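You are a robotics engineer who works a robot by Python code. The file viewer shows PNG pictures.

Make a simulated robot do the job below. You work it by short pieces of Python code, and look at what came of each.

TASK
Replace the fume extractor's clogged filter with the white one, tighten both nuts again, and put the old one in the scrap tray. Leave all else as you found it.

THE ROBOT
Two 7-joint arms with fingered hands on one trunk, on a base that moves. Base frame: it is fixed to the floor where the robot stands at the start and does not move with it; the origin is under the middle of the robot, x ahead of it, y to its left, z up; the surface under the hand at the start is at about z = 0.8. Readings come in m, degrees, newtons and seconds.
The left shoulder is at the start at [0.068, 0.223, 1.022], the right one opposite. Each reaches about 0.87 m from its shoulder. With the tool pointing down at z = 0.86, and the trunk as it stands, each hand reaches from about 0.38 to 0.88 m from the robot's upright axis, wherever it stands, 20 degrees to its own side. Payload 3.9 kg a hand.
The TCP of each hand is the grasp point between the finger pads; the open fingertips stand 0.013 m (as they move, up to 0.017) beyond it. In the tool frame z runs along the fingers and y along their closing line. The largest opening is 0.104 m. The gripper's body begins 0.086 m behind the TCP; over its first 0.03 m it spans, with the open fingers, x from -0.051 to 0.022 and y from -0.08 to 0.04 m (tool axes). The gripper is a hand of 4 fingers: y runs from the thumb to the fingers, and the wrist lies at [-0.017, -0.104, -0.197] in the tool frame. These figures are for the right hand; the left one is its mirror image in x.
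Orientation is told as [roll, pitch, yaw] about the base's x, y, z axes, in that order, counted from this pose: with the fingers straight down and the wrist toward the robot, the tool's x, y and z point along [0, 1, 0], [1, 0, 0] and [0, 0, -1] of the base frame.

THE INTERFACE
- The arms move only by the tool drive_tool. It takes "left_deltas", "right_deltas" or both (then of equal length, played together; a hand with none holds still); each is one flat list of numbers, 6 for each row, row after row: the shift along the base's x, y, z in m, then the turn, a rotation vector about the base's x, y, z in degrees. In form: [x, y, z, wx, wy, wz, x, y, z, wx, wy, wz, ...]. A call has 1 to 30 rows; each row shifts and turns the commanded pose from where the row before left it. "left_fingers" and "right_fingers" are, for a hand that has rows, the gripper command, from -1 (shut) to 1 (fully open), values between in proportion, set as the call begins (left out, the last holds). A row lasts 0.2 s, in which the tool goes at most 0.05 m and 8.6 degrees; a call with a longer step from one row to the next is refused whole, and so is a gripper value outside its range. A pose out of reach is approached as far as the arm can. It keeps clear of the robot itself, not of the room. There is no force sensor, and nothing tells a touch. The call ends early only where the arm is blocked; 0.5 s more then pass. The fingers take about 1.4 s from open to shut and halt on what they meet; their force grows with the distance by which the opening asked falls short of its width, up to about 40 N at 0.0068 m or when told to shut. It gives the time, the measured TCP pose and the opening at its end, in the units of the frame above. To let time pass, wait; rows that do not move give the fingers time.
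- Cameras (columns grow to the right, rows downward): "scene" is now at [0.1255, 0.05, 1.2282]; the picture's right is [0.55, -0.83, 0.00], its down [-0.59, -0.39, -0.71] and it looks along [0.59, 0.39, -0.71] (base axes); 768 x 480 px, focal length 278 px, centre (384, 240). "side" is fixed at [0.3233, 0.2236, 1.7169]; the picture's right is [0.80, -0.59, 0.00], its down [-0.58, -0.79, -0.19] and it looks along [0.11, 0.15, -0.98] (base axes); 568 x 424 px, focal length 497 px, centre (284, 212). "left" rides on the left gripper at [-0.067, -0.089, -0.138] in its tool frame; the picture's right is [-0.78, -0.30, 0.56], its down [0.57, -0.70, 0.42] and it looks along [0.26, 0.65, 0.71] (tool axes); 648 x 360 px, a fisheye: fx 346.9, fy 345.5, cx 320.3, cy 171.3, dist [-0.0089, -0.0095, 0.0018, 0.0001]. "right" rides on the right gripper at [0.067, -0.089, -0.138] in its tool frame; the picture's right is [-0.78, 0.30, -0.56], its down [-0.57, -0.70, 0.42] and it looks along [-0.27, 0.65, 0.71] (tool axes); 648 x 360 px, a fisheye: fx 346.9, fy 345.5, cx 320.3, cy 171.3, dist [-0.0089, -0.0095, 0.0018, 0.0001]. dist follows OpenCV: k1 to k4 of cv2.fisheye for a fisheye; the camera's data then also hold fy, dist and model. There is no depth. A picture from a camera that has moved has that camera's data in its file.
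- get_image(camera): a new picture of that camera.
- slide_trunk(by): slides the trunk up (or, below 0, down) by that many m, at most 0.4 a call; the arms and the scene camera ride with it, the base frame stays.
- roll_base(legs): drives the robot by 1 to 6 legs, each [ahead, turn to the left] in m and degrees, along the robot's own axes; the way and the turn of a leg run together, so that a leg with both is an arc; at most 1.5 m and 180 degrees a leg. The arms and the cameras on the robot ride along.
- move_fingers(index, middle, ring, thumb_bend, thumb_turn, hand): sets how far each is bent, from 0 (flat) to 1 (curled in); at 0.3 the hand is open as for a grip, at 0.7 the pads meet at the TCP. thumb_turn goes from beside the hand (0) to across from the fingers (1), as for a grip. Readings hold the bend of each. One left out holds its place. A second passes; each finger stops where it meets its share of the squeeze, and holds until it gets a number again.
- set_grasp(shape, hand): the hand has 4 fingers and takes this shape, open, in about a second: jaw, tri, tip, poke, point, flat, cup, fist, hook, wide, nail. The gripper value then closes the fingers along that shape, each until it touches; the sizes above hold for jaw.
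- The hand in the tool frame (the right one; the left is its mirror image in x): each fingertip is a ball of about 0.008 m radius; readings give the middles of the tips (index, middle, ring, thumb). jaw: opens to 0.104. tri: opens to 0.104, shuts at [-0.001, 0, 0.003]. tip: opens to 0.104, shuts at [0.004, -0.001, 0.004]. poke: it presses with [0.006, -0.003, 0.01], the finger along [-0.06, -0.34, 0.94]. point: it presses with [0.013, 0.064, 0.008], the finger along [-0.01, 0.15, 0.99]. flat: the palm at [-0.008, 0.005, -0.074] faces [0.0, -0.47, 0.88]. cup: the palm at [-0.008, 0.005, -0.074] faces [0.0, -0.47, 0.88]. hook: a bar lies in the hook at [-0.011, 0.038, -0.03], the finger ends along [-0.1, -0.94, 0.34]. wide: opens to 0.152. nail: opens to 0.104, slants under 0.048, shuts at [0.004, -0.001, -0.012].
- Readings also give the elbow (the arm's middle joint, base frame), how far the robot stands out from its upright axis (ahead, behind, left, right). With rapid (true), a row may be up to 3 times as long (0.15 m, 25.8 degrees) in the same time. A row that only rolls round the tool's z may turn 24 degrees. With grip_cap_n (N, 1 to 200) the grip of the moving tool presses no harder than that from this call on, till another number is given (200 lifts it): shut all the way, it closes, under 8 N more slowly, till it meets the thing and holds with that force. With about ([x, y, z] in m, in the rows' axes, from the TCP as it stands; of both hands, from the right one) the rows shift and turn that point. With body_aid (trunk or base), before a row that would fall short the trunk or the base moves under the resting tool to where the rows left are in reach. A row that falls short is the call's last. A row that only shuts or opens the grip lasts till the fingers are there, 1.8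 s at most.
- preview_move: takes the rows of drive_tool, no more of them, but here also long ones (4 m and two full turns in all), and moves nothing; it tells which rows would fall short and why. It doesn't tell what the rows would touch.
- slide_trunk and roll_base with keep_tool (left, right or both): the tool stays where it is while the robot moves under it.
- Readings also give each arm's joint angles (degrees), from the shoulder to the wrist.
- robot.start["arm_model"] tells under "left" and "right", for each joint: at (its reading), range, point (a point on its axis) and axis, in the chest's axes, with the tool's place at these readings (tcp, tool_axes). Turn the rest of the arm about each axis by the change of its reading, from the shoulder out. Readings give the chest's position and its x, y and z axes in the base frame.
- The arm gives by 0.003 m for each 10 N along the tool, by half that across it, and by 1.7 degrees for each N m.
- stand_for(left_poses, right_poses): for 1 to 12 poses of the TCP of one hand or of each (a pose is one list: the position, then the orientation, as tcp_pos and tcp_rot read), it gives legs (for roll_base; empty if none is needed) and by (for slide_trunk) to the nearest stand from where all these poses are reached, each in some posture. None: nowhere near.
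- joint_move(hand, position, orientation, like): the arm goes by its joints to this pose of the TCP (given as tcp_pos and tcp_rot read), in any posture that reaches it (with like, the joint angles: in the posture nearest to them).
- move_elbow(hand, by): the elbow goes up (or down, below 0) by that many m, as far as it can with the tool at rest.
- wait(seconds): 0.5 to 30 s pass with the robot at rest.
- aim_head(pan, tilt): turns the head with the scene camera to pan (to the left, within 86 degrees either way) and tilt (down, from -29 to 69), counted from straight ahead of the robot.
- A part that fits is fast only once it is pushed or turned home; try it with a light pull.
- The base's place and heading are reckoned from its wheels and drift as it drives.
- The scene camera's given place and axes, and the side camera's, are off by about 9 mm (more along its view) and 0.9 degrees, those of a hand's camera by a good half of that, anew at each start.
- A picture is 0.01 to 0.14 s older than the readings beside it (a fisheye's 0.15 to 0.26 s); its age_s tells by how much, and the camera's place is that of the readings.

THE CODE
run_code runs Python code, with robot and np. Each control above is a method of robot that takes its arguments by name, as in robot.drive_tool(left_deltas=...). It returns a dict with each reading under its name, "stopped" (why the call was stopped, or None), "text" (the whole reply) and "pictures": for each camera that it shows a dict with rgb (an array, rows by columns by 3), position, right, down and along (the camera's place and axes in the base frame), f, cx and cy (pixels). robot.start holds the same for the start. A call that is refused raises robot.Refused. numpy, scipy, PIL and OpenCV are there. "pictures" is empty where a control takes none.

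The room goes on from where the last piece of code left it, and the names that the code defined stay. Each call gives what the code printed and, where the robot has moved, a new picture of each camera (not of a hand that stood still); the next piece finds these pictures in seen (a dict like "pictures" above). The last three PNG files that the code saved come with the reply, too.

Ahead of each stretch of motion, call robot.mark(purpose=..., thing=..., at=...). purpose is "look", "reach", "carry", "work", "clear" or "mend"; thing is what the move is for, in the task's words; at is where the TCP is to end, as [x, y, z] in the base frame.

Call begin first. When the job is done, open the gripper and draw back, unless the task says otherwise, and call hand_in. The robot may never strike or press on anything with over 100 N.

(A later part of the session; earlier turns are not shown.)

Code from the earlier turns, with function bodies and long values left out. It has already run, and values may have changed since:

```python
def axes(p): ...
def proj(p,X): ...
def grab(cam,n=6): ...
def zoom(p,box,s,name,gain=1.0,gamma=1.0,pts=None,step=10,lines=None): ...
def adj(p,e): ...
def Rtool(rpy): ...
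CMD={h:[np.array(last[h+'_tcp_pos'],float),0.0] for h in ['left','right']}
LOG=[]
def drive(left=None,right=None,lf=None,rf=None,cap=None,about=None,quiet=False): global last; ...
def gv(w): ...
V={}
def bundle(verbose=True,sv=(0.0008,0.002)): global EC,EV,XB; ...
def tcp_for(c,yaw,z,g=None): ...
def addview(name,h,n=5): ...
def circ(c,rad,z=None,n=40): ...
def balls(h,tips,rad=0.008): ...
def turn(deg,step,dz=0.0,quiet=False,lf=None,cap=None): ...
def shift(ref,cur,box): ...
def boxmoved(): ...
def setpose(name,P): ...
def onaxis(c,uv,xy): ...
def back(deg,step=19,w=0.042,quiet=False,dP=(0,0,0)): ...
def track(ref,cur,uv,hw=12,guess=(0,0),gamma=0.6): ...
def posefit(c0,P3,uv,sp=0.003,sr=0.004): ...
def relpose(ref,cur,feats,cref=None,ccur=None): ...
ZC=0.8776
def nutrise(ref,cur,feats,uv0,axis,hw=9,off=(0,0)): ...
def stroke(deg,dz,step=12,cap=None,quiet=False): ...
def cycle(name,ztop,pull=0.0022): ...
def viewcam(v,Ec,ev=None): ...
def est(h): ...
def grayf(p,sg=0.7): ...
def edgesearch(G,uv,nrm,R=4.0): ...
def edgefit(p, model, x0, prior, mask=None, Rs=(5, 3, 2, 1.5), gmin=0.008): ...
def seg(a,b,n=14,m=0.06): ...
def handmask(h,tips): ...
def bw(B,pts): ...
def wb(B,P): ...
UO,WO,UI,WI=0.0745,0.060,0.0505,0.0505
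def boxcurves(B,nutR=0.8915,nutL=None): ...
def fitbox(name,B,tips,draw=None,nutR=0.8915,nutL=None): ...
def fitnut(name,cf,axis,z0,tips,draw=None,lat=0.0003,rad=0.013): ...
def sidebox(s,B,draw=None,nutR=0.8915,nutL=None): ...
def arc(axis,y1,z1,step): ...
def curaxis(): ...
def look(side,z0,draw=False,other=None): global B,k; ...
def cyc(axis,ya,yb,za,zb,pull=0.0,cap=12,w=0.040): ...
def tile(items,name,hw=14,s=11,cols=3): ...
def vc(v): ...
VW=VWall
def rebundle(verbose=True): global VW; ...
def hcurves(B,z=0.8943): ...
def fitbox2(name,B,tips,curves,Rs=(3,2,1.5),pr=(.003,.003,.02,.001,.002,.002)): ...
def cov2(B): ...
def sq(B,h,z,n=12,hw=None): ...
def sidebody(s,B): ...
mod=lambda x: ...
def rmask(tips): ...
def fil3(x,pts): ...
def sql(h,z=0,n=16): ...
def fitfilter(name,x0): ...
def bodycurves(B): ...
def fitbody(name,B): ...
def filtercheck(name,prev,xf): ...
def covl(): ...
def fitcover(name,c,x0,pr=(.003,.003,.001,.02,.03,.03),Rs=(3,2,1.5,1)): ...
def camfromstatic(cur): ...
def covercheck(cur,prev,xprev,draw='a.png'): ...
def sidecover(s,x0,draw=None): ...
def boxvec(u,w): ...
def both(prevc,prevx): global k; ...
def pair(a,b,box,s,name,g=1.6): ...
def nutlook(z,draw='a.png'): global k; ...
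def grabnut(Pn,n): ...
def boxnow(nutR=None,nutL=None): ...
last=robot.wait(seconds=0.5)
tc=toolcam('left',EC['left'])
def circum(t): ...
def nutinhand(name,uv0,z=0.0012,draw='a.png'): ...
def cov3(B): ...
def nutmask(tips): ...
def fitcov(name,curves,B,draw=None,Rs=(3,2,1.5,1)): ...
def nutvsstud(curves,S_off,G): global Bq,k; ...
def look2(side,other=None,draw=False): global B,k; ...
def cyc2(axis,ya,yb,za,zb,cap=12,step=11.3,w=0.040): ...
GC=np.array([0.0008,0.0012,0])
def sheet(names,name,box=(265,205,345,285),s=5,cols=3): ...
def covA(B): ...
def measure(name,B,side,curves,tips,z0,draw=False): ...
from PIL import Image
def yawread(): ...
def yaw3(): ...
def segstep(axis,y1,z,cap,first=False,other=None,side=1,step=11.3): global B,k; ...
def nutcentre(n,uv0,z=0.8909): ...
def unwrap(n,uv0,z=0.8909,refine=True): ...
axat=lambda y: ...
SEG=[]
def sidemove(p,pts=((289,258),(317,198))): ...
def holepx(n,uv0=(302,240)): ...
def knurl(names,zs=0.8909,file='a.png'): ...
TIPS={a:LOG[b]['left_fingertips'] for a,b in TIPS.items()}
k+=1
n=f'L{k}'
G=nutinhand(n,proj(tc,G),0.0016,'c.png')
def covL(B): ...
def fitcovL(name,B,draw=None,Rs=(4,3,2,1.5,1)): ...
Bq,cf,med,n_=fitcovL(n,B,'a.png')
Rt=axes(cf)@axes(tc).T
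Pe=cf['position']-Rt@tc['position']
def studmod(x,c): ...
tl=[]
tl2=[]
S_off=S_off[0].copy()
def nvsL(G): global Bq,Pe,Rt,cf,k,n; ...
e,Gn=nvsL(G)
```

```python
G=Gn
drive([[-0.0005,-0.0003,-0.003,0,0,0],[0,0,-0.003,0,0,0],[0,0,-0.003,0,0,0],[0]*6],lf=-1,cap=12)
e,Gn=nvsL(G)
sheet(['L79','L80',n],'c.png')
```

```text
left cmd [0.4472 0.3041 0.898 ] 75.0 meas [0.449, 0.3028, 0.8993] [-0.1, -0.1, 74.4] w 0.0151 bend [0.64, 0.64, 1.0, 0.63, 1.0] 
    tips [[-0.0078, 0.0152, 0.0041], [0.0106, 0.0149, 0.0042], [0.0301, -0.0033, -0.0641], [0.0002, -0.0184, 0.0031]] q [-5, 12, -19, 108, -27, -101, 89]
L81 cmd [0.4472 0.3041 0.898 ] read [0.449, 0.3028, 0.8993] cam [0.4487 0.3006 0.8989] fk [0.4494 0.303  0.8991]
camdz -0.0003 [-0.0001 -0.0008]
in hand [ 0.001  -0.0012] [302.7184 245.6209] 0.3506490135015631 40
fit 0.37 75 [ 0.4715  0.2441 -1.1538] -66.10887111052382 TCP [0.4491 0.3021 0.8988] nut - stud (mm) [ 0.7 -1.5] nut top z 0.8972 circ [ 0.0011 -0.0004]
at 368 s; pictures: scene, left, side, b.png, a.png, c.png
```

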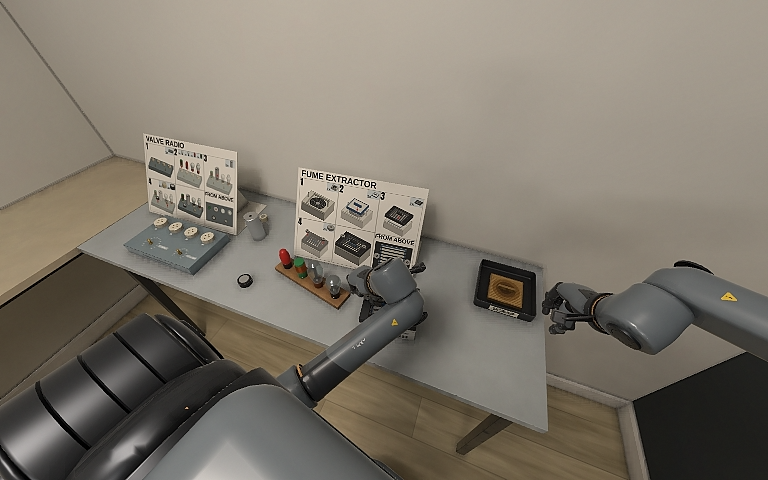

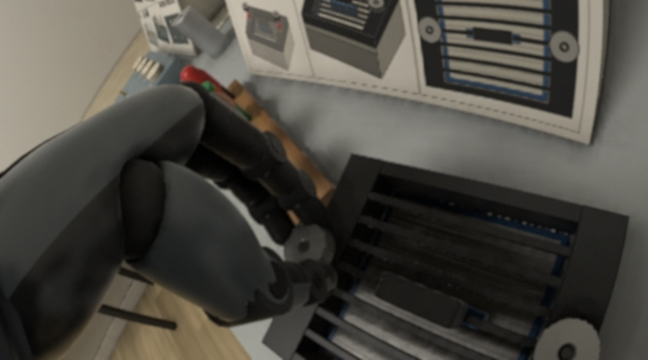

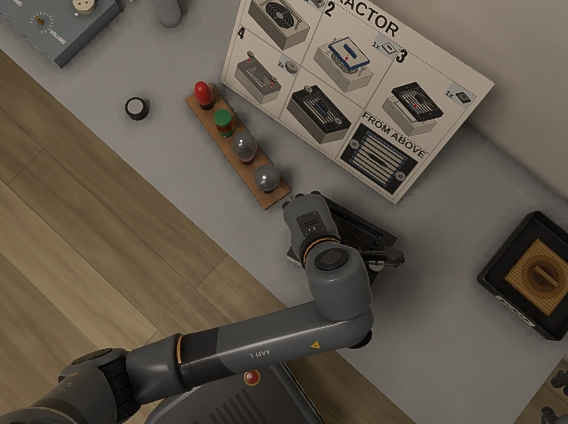

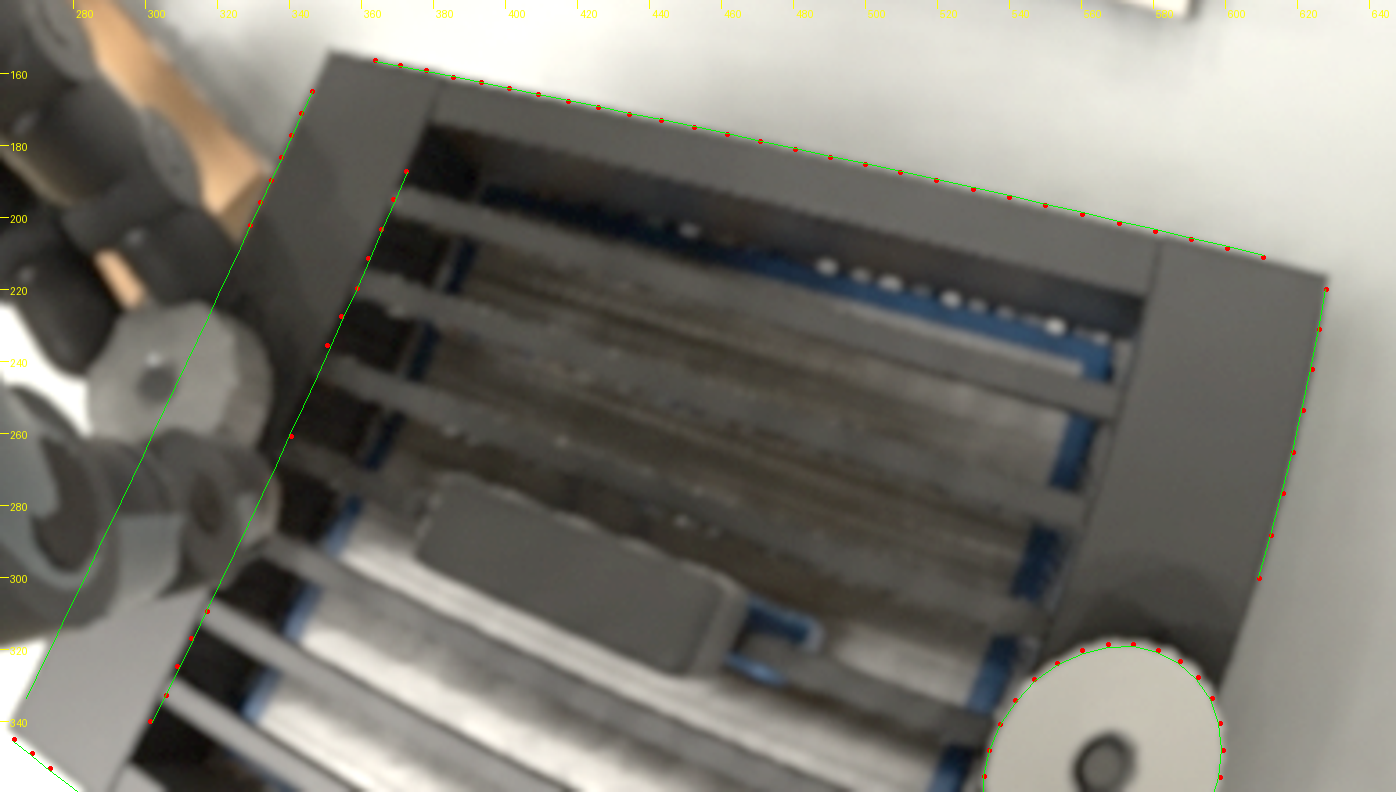

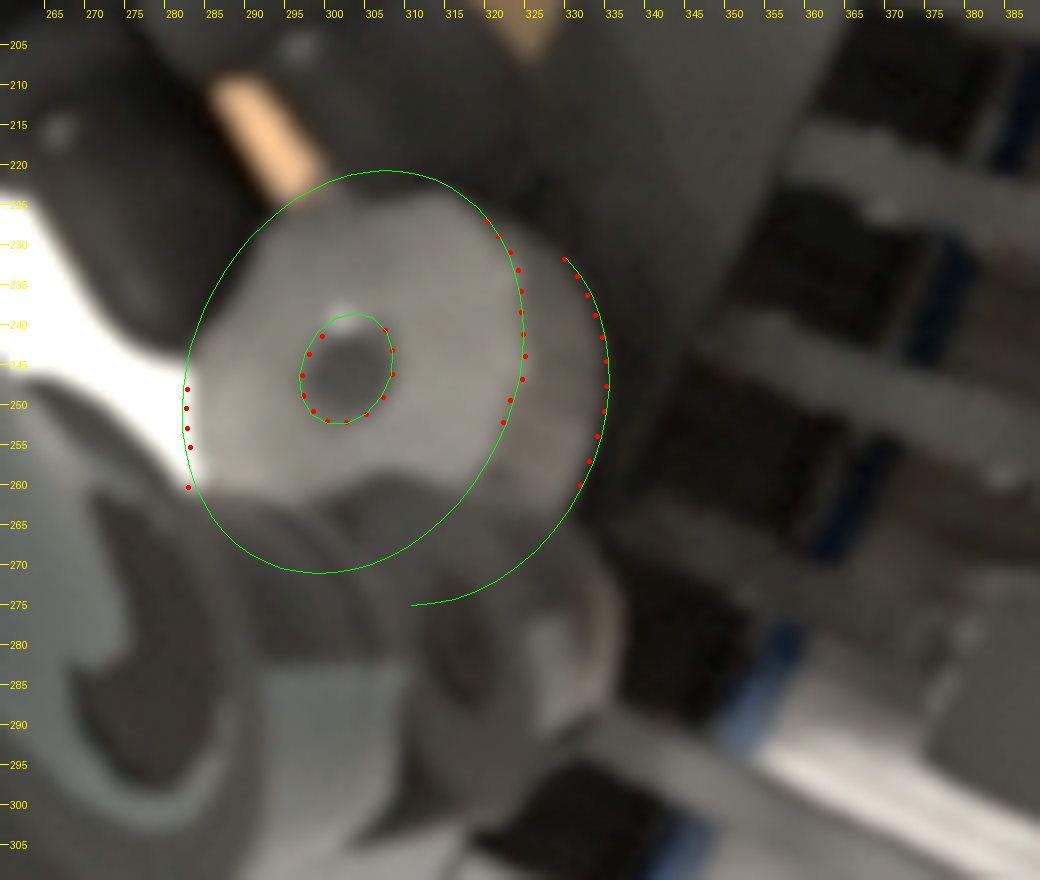

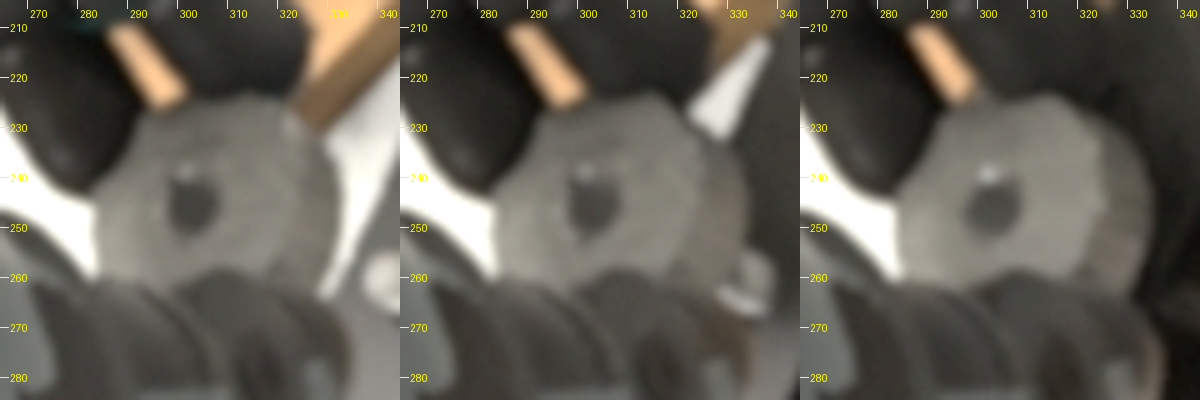

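```python
robot.mark(purpose='work',thing='left nut',at=[0.447,0.303,0.893])
GC_old=GC.copy(); GC=np.array([0.0011,-0.0008,0])
drive([[0,0.0005,-0.002,0,0,0],[0,0.0002,-0.0013,0,0,0]],lf=-1,cap=12,quiet=True)
print(CMD['left'],est('left'),curaxis())
aL=np.array([0.4468,0.3033])
r=drive(np.r_[arc(aL,-150,CMD['left'][0][2]-0.0005,11.3),np.zeros((1,6))],lf=-1,cap=12)
k+=1; n=f'L{k}'; addview(n,'left',8); setpose(n,est('left')); print(yaw3(),est('left')-CMD['left'][0])
c=viewcam(n,EC)
zoom(V[n],(160,100,648,360),2.8,'a.png',2.0,0.7,lines=[proj(c,l) for l in boxcurves(Bq,0.8909,0.895)],step=20)
sheet(['L81',n],'c.png')
```

```text
[array([0.4472, 0.3048, 0.8947]), np.float64(75.00000000000006)] [0.449  0.3021 0.8975] [0.446  0.3043]
left cmd [0.4456 0.3039 0.8942] -150.0 meas [0.4459, 0.3033, 0.8964] [0.0, 0.0, -150.4] w 0.0159 bend [0.65, 0.65, 1.0, 0.63, 1.0] 
    tips [[-0.0084, 0.0135, 0.0028], [0.0111, 0.0147, 0.0037], [0.0301, -0.0033, -0.0641], [0.0006, -0.0188, 0.0032]] q [32, 58, -43, 90, 96, -100, -120]
L82 cmd [0.4456 0.3039 0.8942] read [0.4459, 0.3033, 0.8964] cam [0.4465 0.3032 0.8961] fk [0.4456 0.3032 0.8976]
[-150.4    -150.3306 -150.557 ] [ 0.0005 -0.0006  0.0025]
at 373 s; pictures: scene, left, side, a.png, c.png
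```

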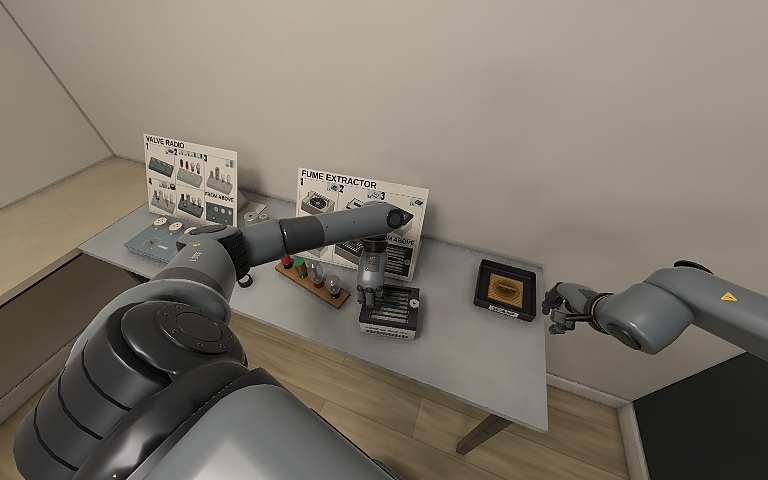

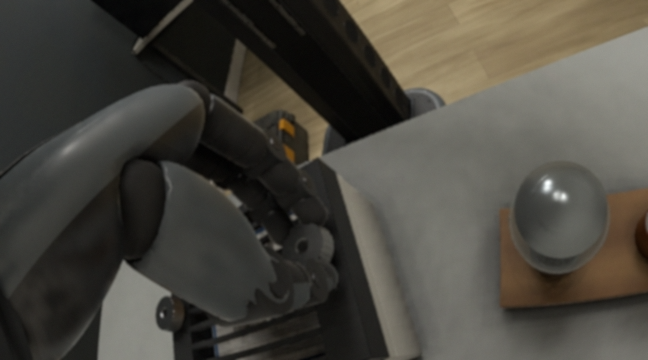

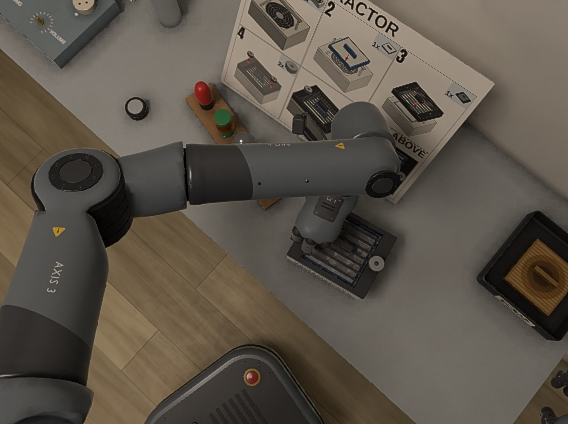

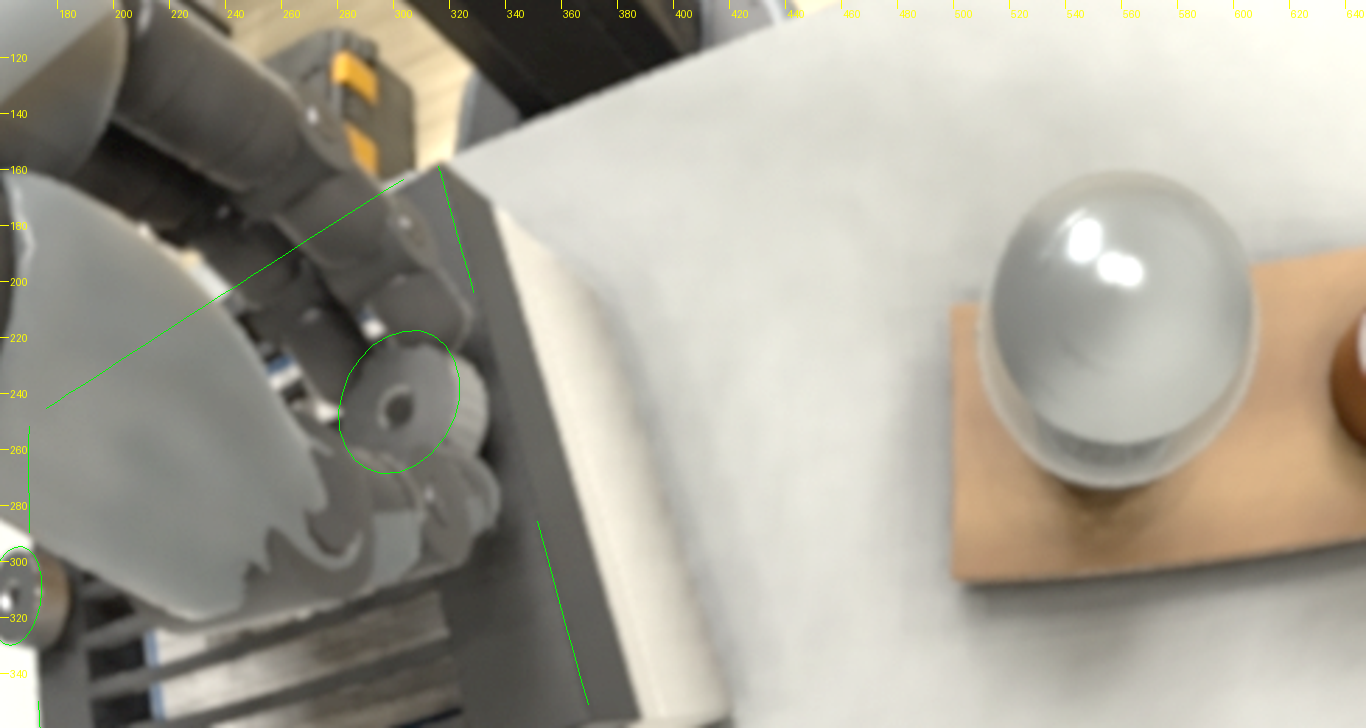

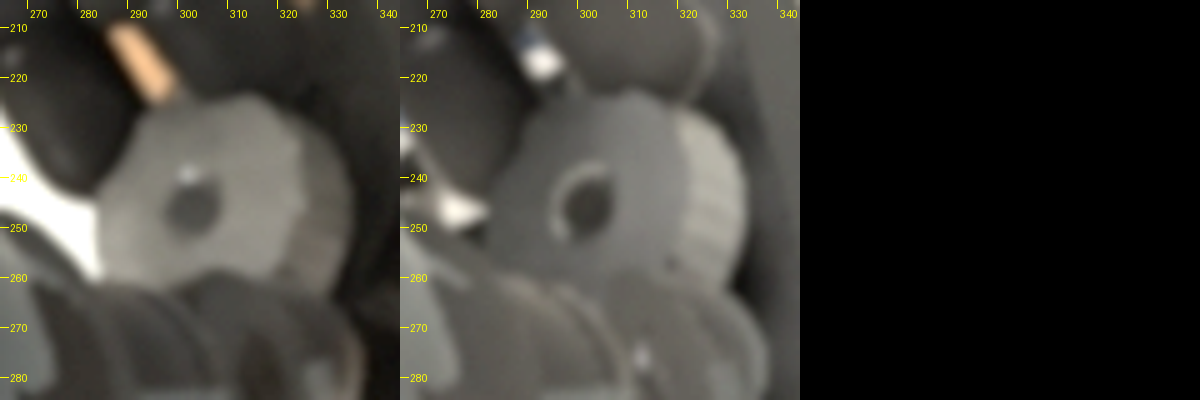

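```python
GC=GC_old.copy()
aL75=np.array([0.4460,0.3043]); aL150=np.array([0.4468,0.3034])
def openlook(z0,draw=True):
    global k,Bq,n,cf
    k+=1; n=f'L{k}'; addview(n,'left',8); setpose(n,est('left'))
    Bq,cf,med,n_=fitcovL(n,Bq,'b.png' if draw else None,Rs=(5,3,2,1.5,1)); ax=bw(Bq,S_off)[0]
    xn,md,nn=fitnut(n,cf,ax,z0,last['left_fingertips'],draw='a.png' if draw else None,lat=0.002,rad=0.0127); uv=proj(cf,xn); Pz,lat=onaxis(cf,uv,ax)
    Rt=axes(cf)@axes(tc).T; Pe=cf['position']-Rt@tc['position']; rel=Rt.T@(Pz-Pe)
    print(n,'box',Bq[:2],'%.1f'%np.degrees(Bq[2]),'fit %.2f/%d'%(med,n_),'nut px',uv.round(1),'%.2f/%d'%(md,nn),'top z %.4f lat %.1f'%(Pz[2],lat*1000),'in tool',(rel*1000).round(1),'TCP',Pe,'est-cmd',((VW[n][2][0]-CMD['left'][0])*1000).round(1))
    return rel,Pz[2],uv
r=drive(np.r_[np.zeros((1,6)),arc(aL75,75,0.8955,19),np.zeros((1,6))],lf=gv(0.040),quiet=True)
rel,zt,uv=openlook(0.8945)
```

```text
L83 cmd [0.4465 0.3029 0.8955] read [0.4475, 0.3023, 0.8951] cam [0.4458 0.3001 0.8953] fk [0.4463 0.3013 0.8969]
camdz 0.0006 [-0.0002 -0.0007]
L83 box [0.4709 0.2436] -66.1 fit 0.36/74 nut px [303.2 241.2] 0.25/62 top z 0.8943 lat 0.2 in tool [0.2 1.  2. ] TCP [0.4466 0.3012 0.8963] est-cmd [ 0.1 -1.7  0.2]
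at 377 s; pictures: scene, left, side, b.png, a.png
```

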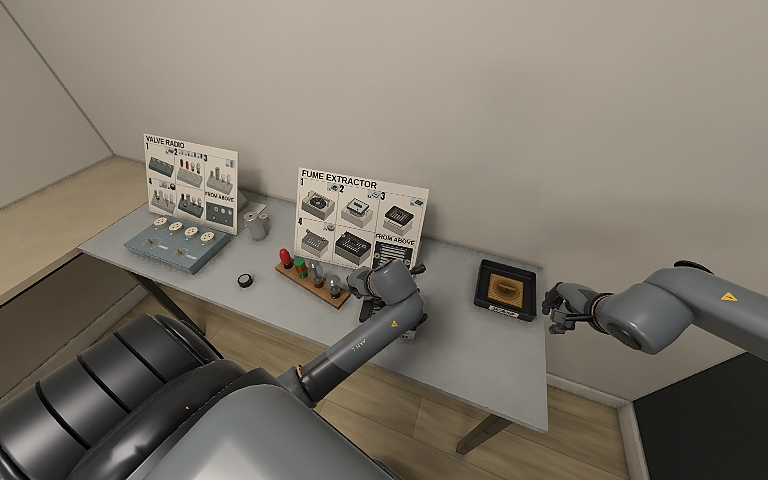

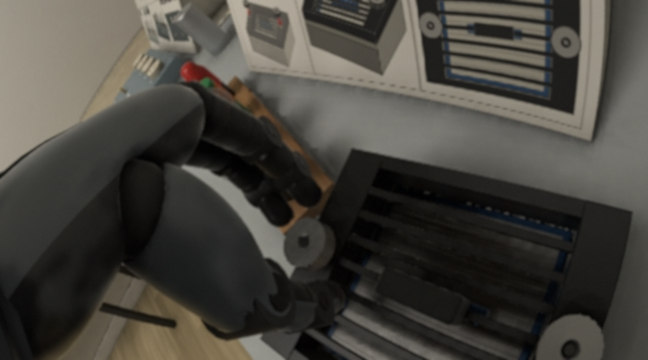

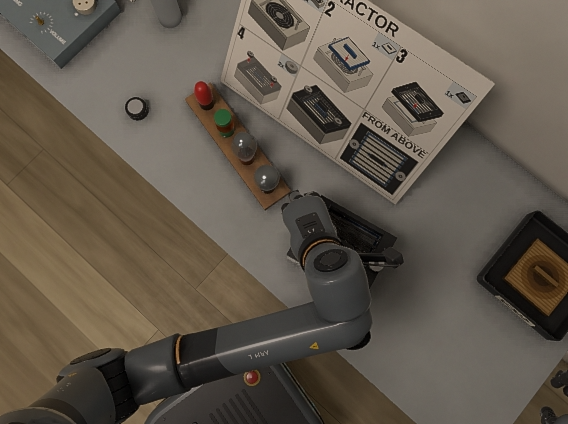

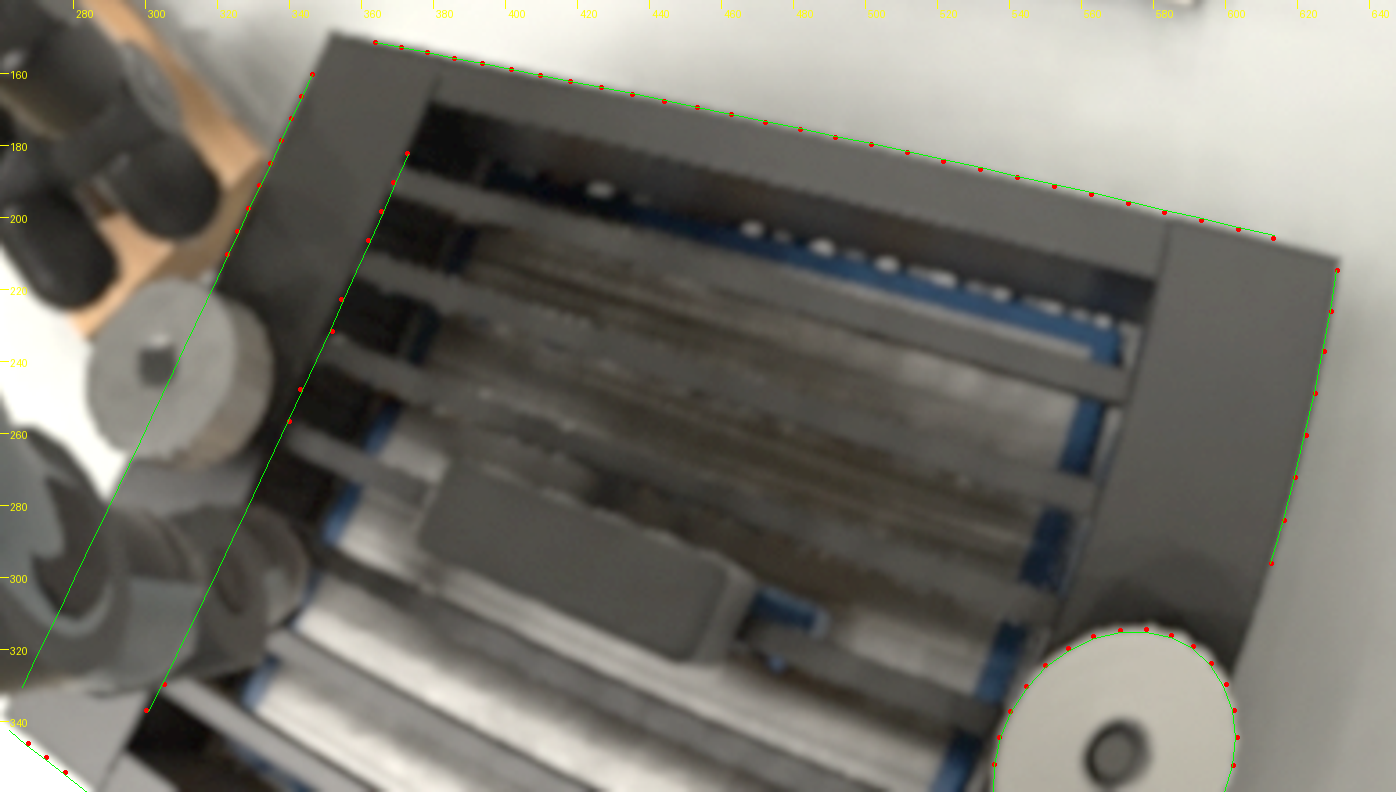

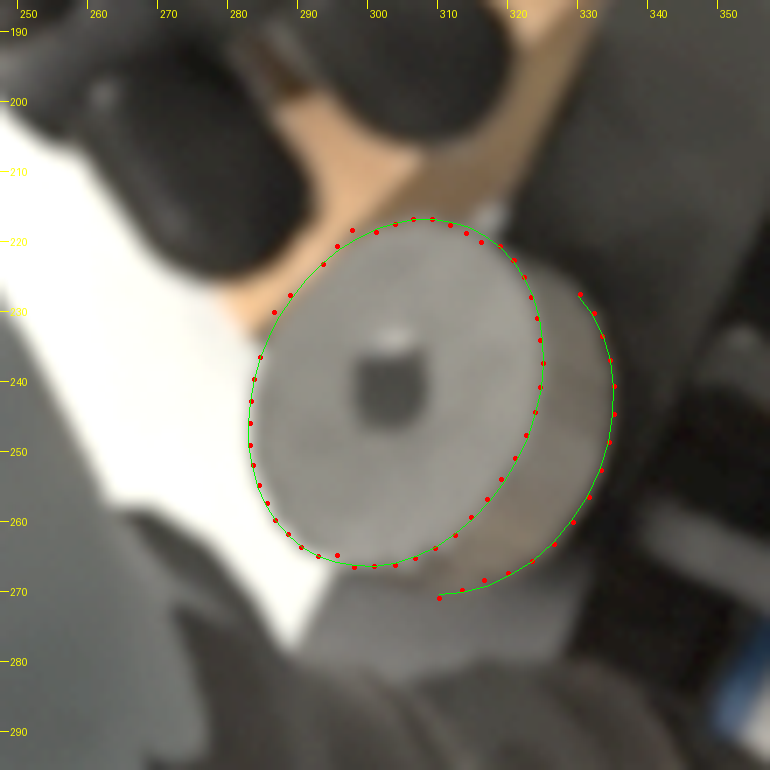

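```python
dA=aL150-aL75; HL=[zt]
def stroke(rel,zt,y1=-150,cap=12):
    d=Rtool([0,0,CMD['left'][1]])@(rel-[0.0010,0.0008,0.0014]); d=np.clip(d,-0.002,0.002)
    P0_=CMD['left'][0].copy(); ztcp=zt+rel[2]+d[2]            # camera-based TCP height after the correction
    if ztcp<0.8929: d[2]+=0.8929-ztcp; ztcp=0.8929
    CMD['left'][0]=P0_+d; a1=curaxis()+dA*(75-y1)/225; dz=-min(0.0009*(75-y1)/225,max(ztcp-0.8926,0))
    rows=np.r_[[[*d,0,0,0]],np.zeros((1,6)),arc(a1,y1,CMD['left'][0][2]+dz,11.3)]; CMD['left'][0]=P0_
    r=drive(rows,lf=-1,cap=cap,quiet=True)
    global k
    k+=1; m=f'L{k}'; V[m]=grab('left',5); Pe=est('left'); VW[m]=('left',V[m],(Pe,last['left_tcp_rot'])); t=np.array(last['left_fingertips'])*1000
    print(m,'d',(d*1000).round(1),'lag',((yaw3()-CMD['left'][1]+180)%360-180).round(1),'dP',((Pe-CMD['left'][0])*1000).round(1),'z %.4f'%Pe[2],'w',last['left_gripper_width'],t[0],t[1],t[3]); SEG.append(m)
    return r
def windback():
    a=curaxis()-dA*(75-CMD['left'][1])/225
    return drive(np.r_[np.zeros((1,6)),arc(a,75,CMD['left'][0][2]+0.0004,19),np.zeros((1,6))],lf=gv(0.040),quiet=True)
SEG=[]
for i in range(3):
    r=stroke(rel,zt)
    if r['stopped'] or not 0.013<last['left_gripper_width']<0.021: break
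    r=windback()
    if r['stopped']: break
    rel,zt,uv=openlook(zt-0.0005); HL.append(zt)
    if np.hypot(*(rel[:2]-0.001))>0.003 or abs(HL[-1]-HL[-2]+0.0005)>0.001: break
print(HL); sheet(SEG,'c.png')
```

```text
L84 d [ 0.8  0.  -0.6] lag [-0.5 -0.2 -0.4] dP [-0.6 -1.   1.3] z 0.8953 w 0.0165 [-7.9 16.8  4.2] [10.8 15.8  3.8] [  0.1 -16.5   1.8]
L85 cmd [0.4473 0.3029 0.8944] read [0.4471, 0.3023, 0.8958] cam [0.4469 0.3009 0.8961] fk [0.447  0.3021 0.8968]
camdz -0.0003 [-0.0003 -0.0005]
L85 box [0.4709 0.2445] -65.9 fit 0.36/71 nut px [301.9 242.1] 0.33/63 top z 0.8939 lat 0.0 in tool [1.1 1.  2. ] TCP [0.4471 0.3017 0.8959] est-cmd [-0.3 -1.2  1.8]
L86 d [ 0.   0.2 -0.6] lag [-0.1  0.  -0.2] dP [-1.5 -1.   1.4] z 0.8943 w 0.0168 [-8.3 15.7  4.2] [11.5 15.8  3.6] [  0.  -16.6   3.3]
L87 cmd [0.4473 0.3032 0.8933] read [0.4471, 0.3028, 0.895] cam [0.4485 0.3022 0.8953] fk [0.4472 0.3027 0.895 ]
camdz 0.0002 [-0.0001 -0.0007]
L87 box [0.4711 0.2456] -66.7 fit 0.40/69 nut px [302.3 240.3] 0.23/62 top z 0.8930 lat 0.2 in tool [0.7 1.9 2.3] TCP [0.4477 0.3025 0.8953] est-cmd [ 0.3 -0.6  1.8]
L88 d [ 0.6  1.  -0.9] lag [-0.5 -0.3 -0.6] dP [-0.2 -1.9  2.5] z 0.8941 w 0.0187 [-7.6 15.8  4.1] [11.2 14.9  2.9] [ -0.2 -18.2   1.8]
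L89 cmd [0.4479 0.3042 0.892 ] read [0.4476, 0.3038, 0.8943] cam [0.4493 0.3031 0.8935] fk [0.4489 0.3036 0.8941]
camdz 0.0005 [-0.0002 -0.0006]
L89 box [0.473  0.2463] -67.2 fit 0.37/73 nut px [303.3 238. ] 0.27/58 top z 0.8929 lat 0.2 in tool [-0.6  2.2  1.5] TCP [0.4487 0.3035 0.8944] est-cmd [ 0.7 -0.7  2. ]
[np.float64(0.894328449049879), np.float64(0.8938751618018483), np.float64(0.8930183708044326), np.float64(0.8928591347304465)]
at 406 s; pictures: scene, side, b.png, a.png, c.png
```

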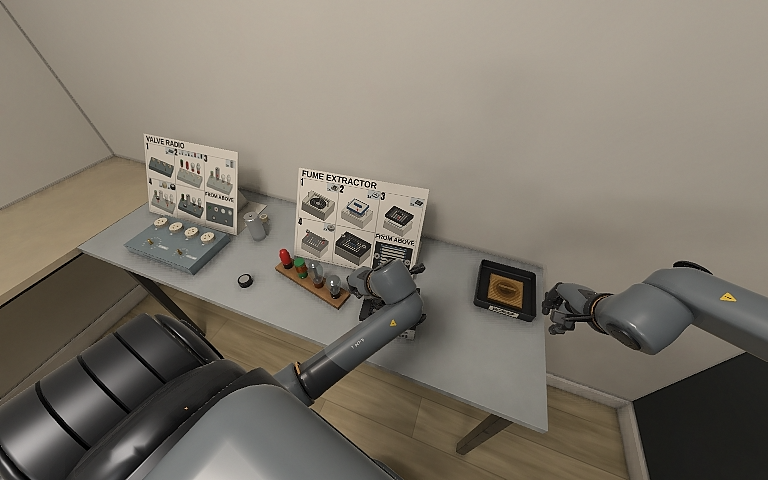

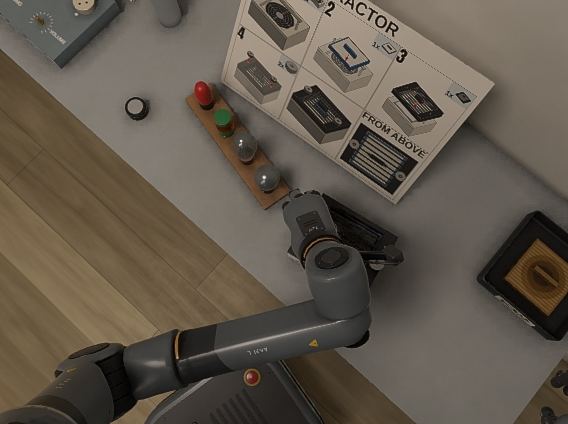

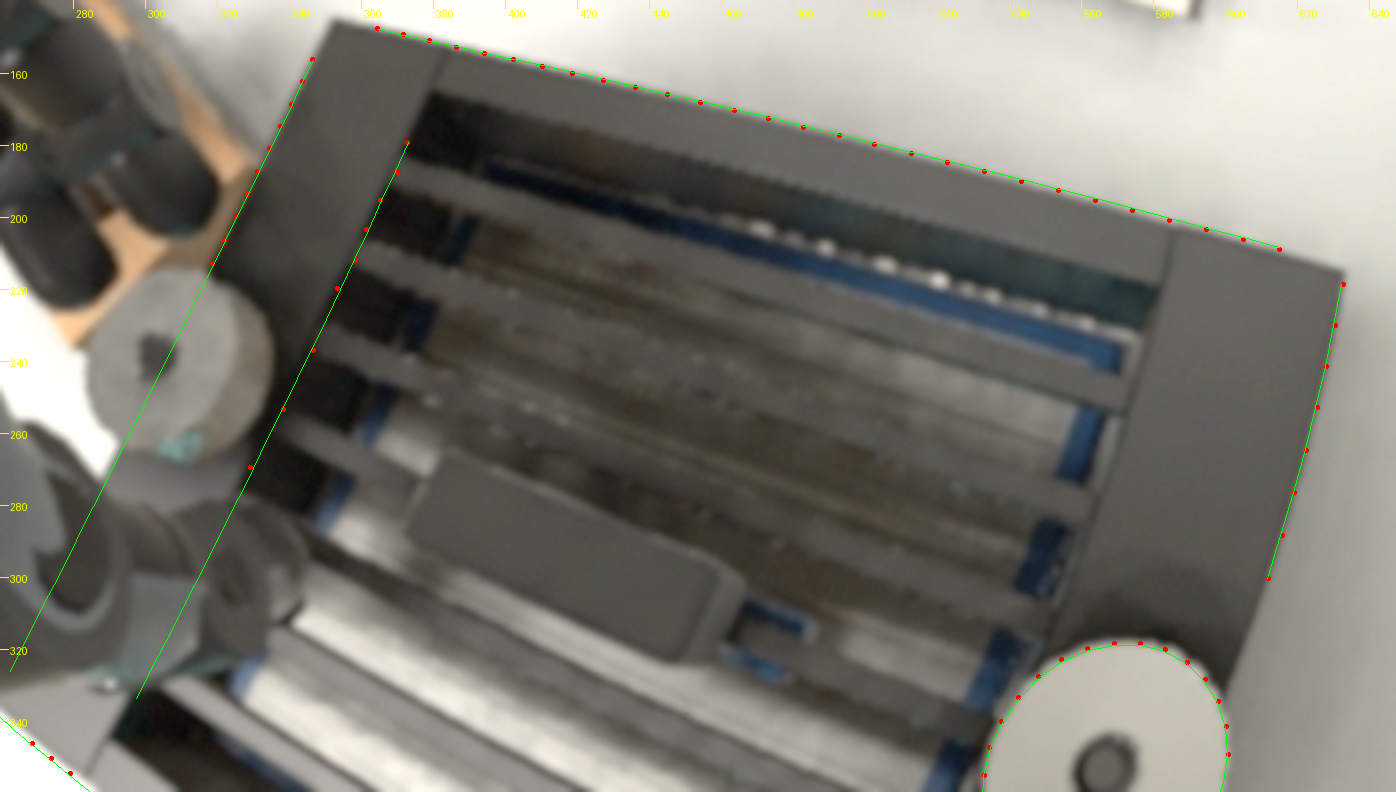

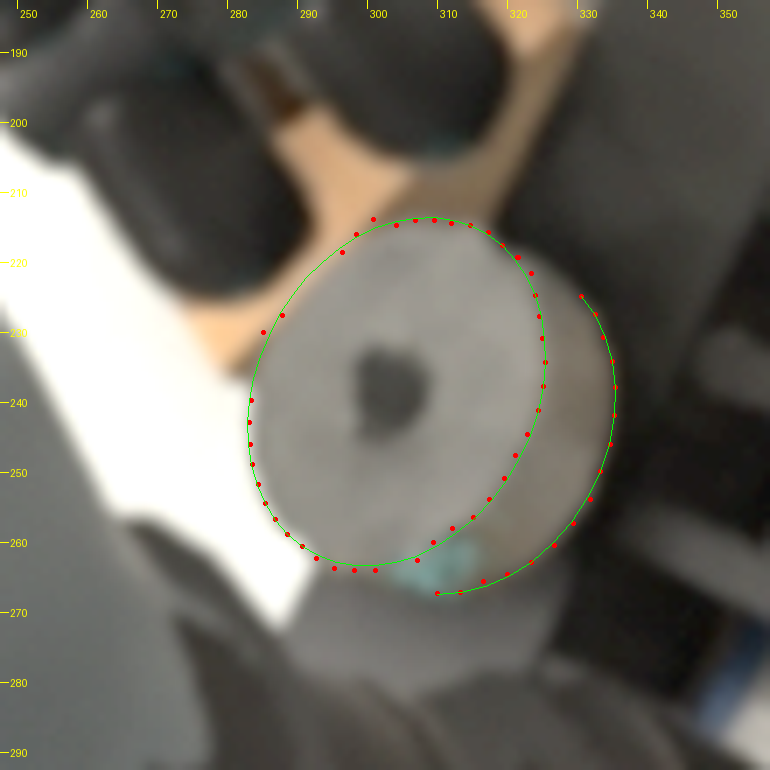

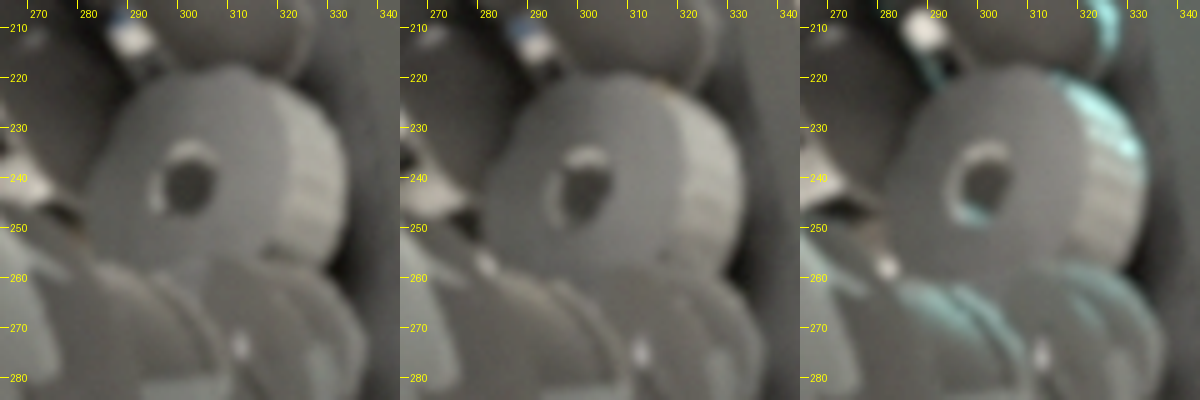

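```python
dA=dA+[-0.0008,-0.0007]; SEG=[]
for i in range(2):
    r=stroke(rel,zt)
    if r['stopped'] or not 0.013<last['left_gripper_width']<0.021: break
    r=windback()
    if r['stopped']: break
    rel,zt,uv=openlook(zt-0.0005); HL.append(zt)
    if np.hypot(*(rel[:2]-0.001))>0.003 or abs(HL[-1]-HL[-2]+0.0005)>0.001: break
print(np.round(HL,4)); sheet(SEG,'c.png')
```

```text
L90 d [ 2.   1.  -0.1] lag [-0.3 -0.2 -0.3] dP [ 1.8 -0.1  3.4] z 0.8943 w 0.0174 [-8.  17.3  4. ] [11.6 16.1  4.2] [ -1.2 -18.1   2.9]
L91 cmd [0.4499 0.3051 0.8913] read [0.4512, 0.3059, 0.894] cam [0.4507 0.305  0.8932] fk [0.4508 0.3061 0.894 ]
camdz -0.0001 [-0.0001 -0.001 ]
L91 box [0.4748 0.2479] -67.3 fit 0.35/72 nut px [303.4 240. ] 0.25/62 top z 0.8918 lat 0.0 in tool [-0.2  1.5  1.8] TCP [0.451  0.3057 0.8936] est-cmd [1.1 0.5 2.4]
L92 d [ 1.3  0.3 -0.4] lag [-0.7 -0.6 -0.8] dP [ 1.4 -1.5  2.9] z 0.8932 w 0.0189 [-8.2 17.8  4.1] [10.6 14.9  4.2] [  0.2 -17.4   1.8]
L93 cmd [0.4512 0.3055 0.8907] read [0.4531, 0.3055, 0.8928] cam [0.4514 0.3052 0.8921] fk [0.4521 0.305  0.894 ]
camdz 0.0002 [-0.0002 -0.0007]
L93 box [0.4737 0.2462] -67.2 fit 0.37/69 nut px [300.9 245.1] 0.34/59 top z 0.8916 lat 0.0 in tool [ 1.8 -0.5  1.5] TCP [0.4523 0.3052 0.8932] est-cmd [ 1.1 -0.2  2.2]
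[0.8943 0.8939 0.893  0.8929 0.8918 0.8916]
at 426 s; pictures: scene, left, side, b.png, a.png, c.png
```

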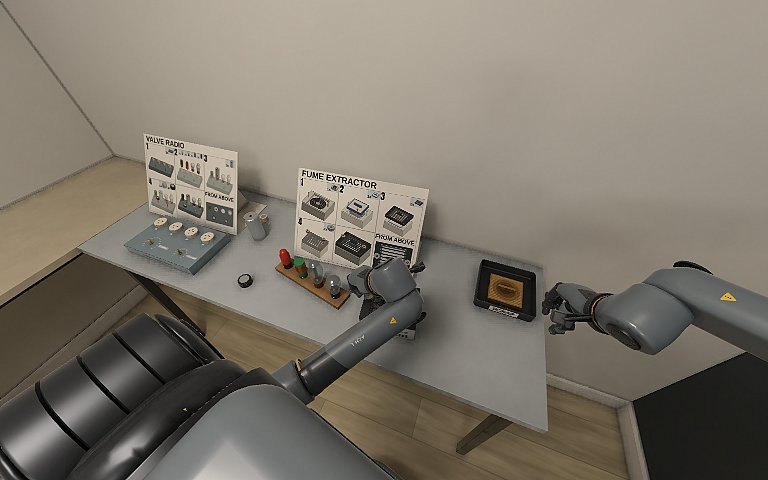

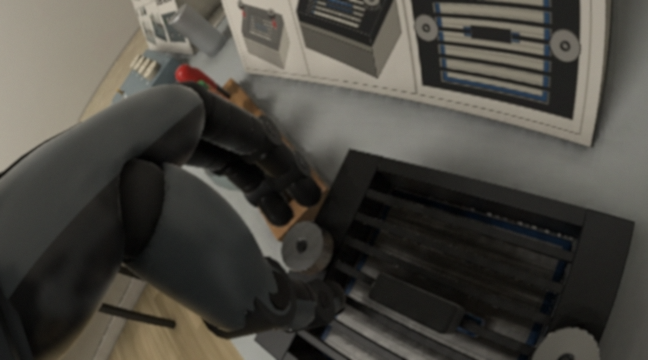

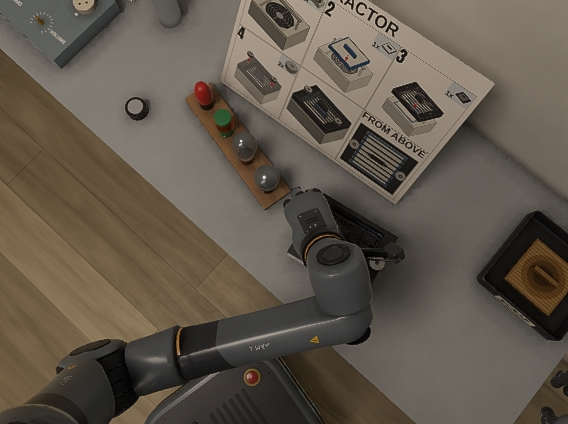

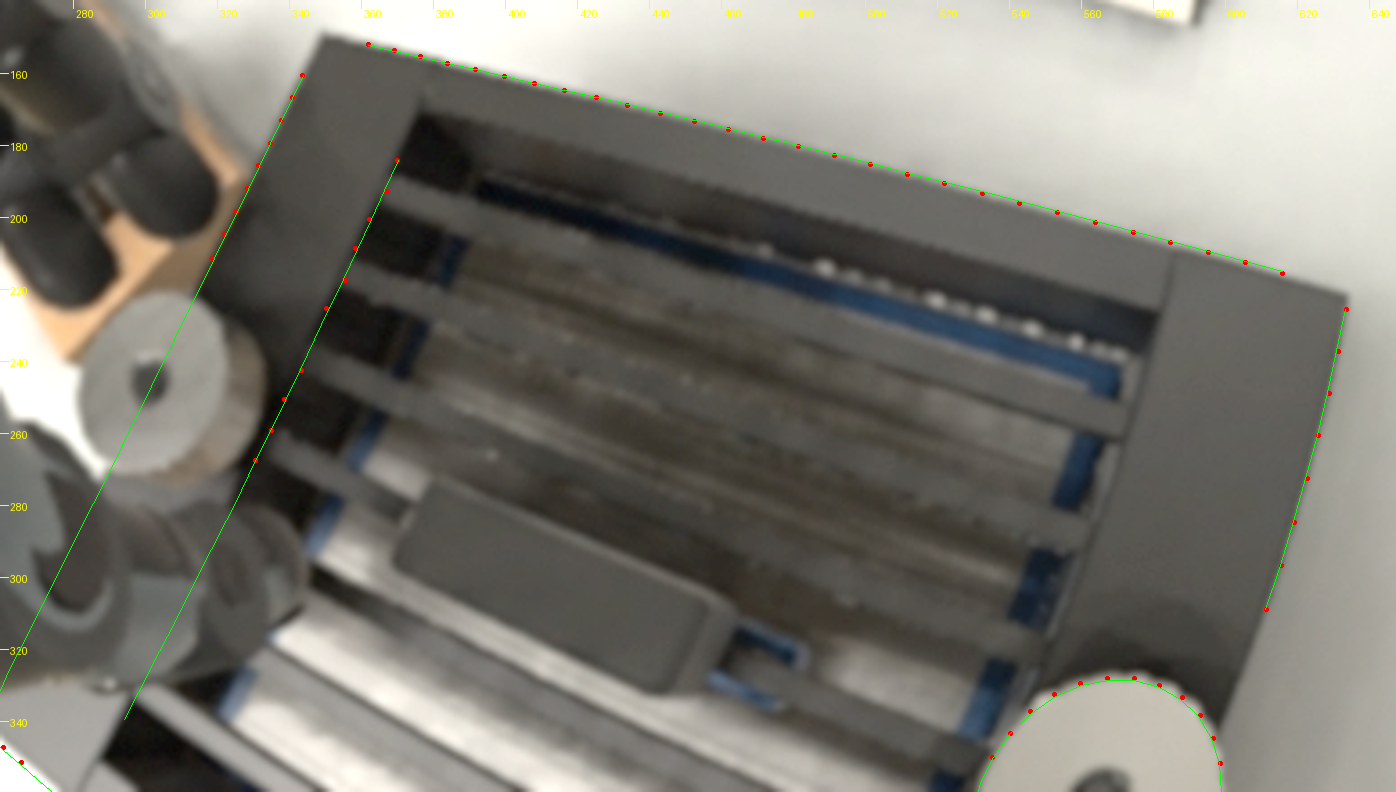

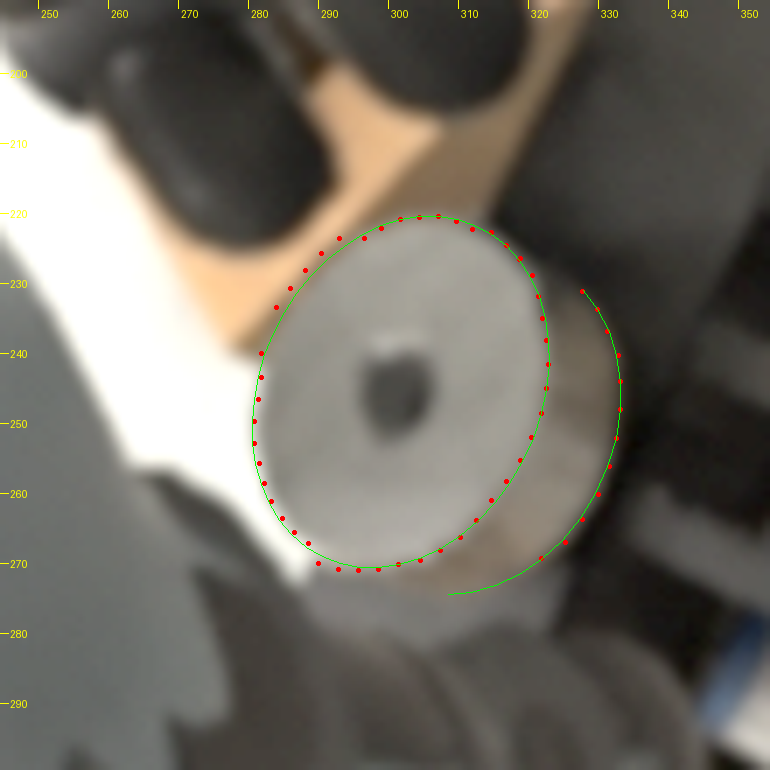

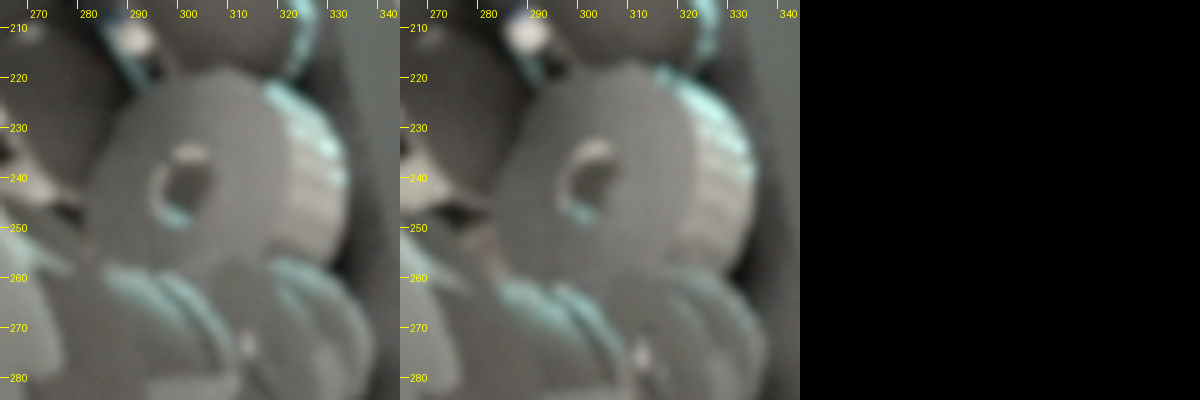

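```python
SEG=[]; dA=dA+[0.0004,0.0003]
r=stroke(rel,zt,y1=-37.5,cap=15)
aend=curaxis()+dA*0.5; amid=curaxis().copy(); zc=CMD['left'][0][2]
def step2(y,cap=15,step=11.3):
    global k
    a=amid+(aend-amid)*(-37.5-y)/112.5
    r=drive(arc(a,y,zc,step),lf=-1,cap=cap,quiet=True)
    k+=1; m=f'L{k}'; V[m]=grab('left',8); Pe=est('left'); VW[m]=('left',V[m],(Pe,last['left_tcp_rot'])); t=np.array(last['left_fingertips'])*1000; V['C'+m]=grab('scene',3); V['S'+m]=grab('side',3)
    lag=((yaw3()-CMD['left'][1]+180)%360-180); dt=Rtool([0,0,y]).T@(Pe-CMD['left'][0])*1000; TIPS[m]=last['left_fingertips']
    print(m,'yaw',y,'lag',lag.round(1),'dP tool',dt.round(1),'z %.4f'%Pe[2],'w',last['left_gripper_width'],t[0],t[1],t[3],'chest',last['chest position']); SEG.append(m)
    return r,lag.mean(),t
for y in (-60,-82.5,-105,-127.5,-150):
    r,lag,t=step2(y)
    if r['stopped'] or lag>0.0 or t[0][1]-t[1][1]>5: break
sheet(SEG,'c.png')
```

```text
L94 d [-1.1 -1.  -0.1] lag [-0.3 -0.3 -0.3] dP [ 1.6 -0.7  2.8] z 0.8929 w 0.0192 [-8.7 17.2  4. ] [11.7 15.4  2.5] [ -0.5 -17.8   3.1]
L95 yaw -60 lag [-0.4 -0.1 -0.2] dP tool [ 1.   0.8 -2.7] z 0.8929 w 0.0196 [-8.7 17.2  4. ] [11.7 15.4  2.5] [  0.2 -17.4   2. ] chest [0.0011, 0.0002, 1.3166]
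L96 yaw -82.5 lag [-0.4 -0.4 -0.5] dP tool [ 2.1  0.8 -3.1] z 0.8932 w 0.0174 [-8.7 17.2  4. ] [11.7 15.4  2.5] [  0.3 -16.9   3.8] chest [0.0012, 0.0001, 1.3166]
L97 yaw -105 lag [-0.3 -0.4 -0.4] dP tool [ 1.9 -0.2 -2.9] z 0.8931 w 0.0172 [-8.7 17.2  4. ] [10.3 15.   2.7] [ -1.2 -16.9   2.4] chest [0.0004, 0.0008, 1.3158]
L98 yaw -127.5 lag [-0.6 -0.5 -0.6] dP tool [ 1.4 -0.7 -3.2] z 0.8934 w 0.0171 [-8.7 17.2  4. ] [10.3 15.   2.7] [ -1.2 -16.9   2.4] chest [0.0004, 0.0005, 1.3158]
L99 yaw -150 lag [-0.3 -0.2 -0.4] dP tool [ 1.  -1.1 -2.7] z 0.8929 w 0.0173 [-8.7 17.2  4. ] [10.3 15.   2.7] [ -1.2 -16.9   2.4] chest [0.0004, 0.0004, 1.3161]
at 433 s; pictures: scene, left, side, c.png
```

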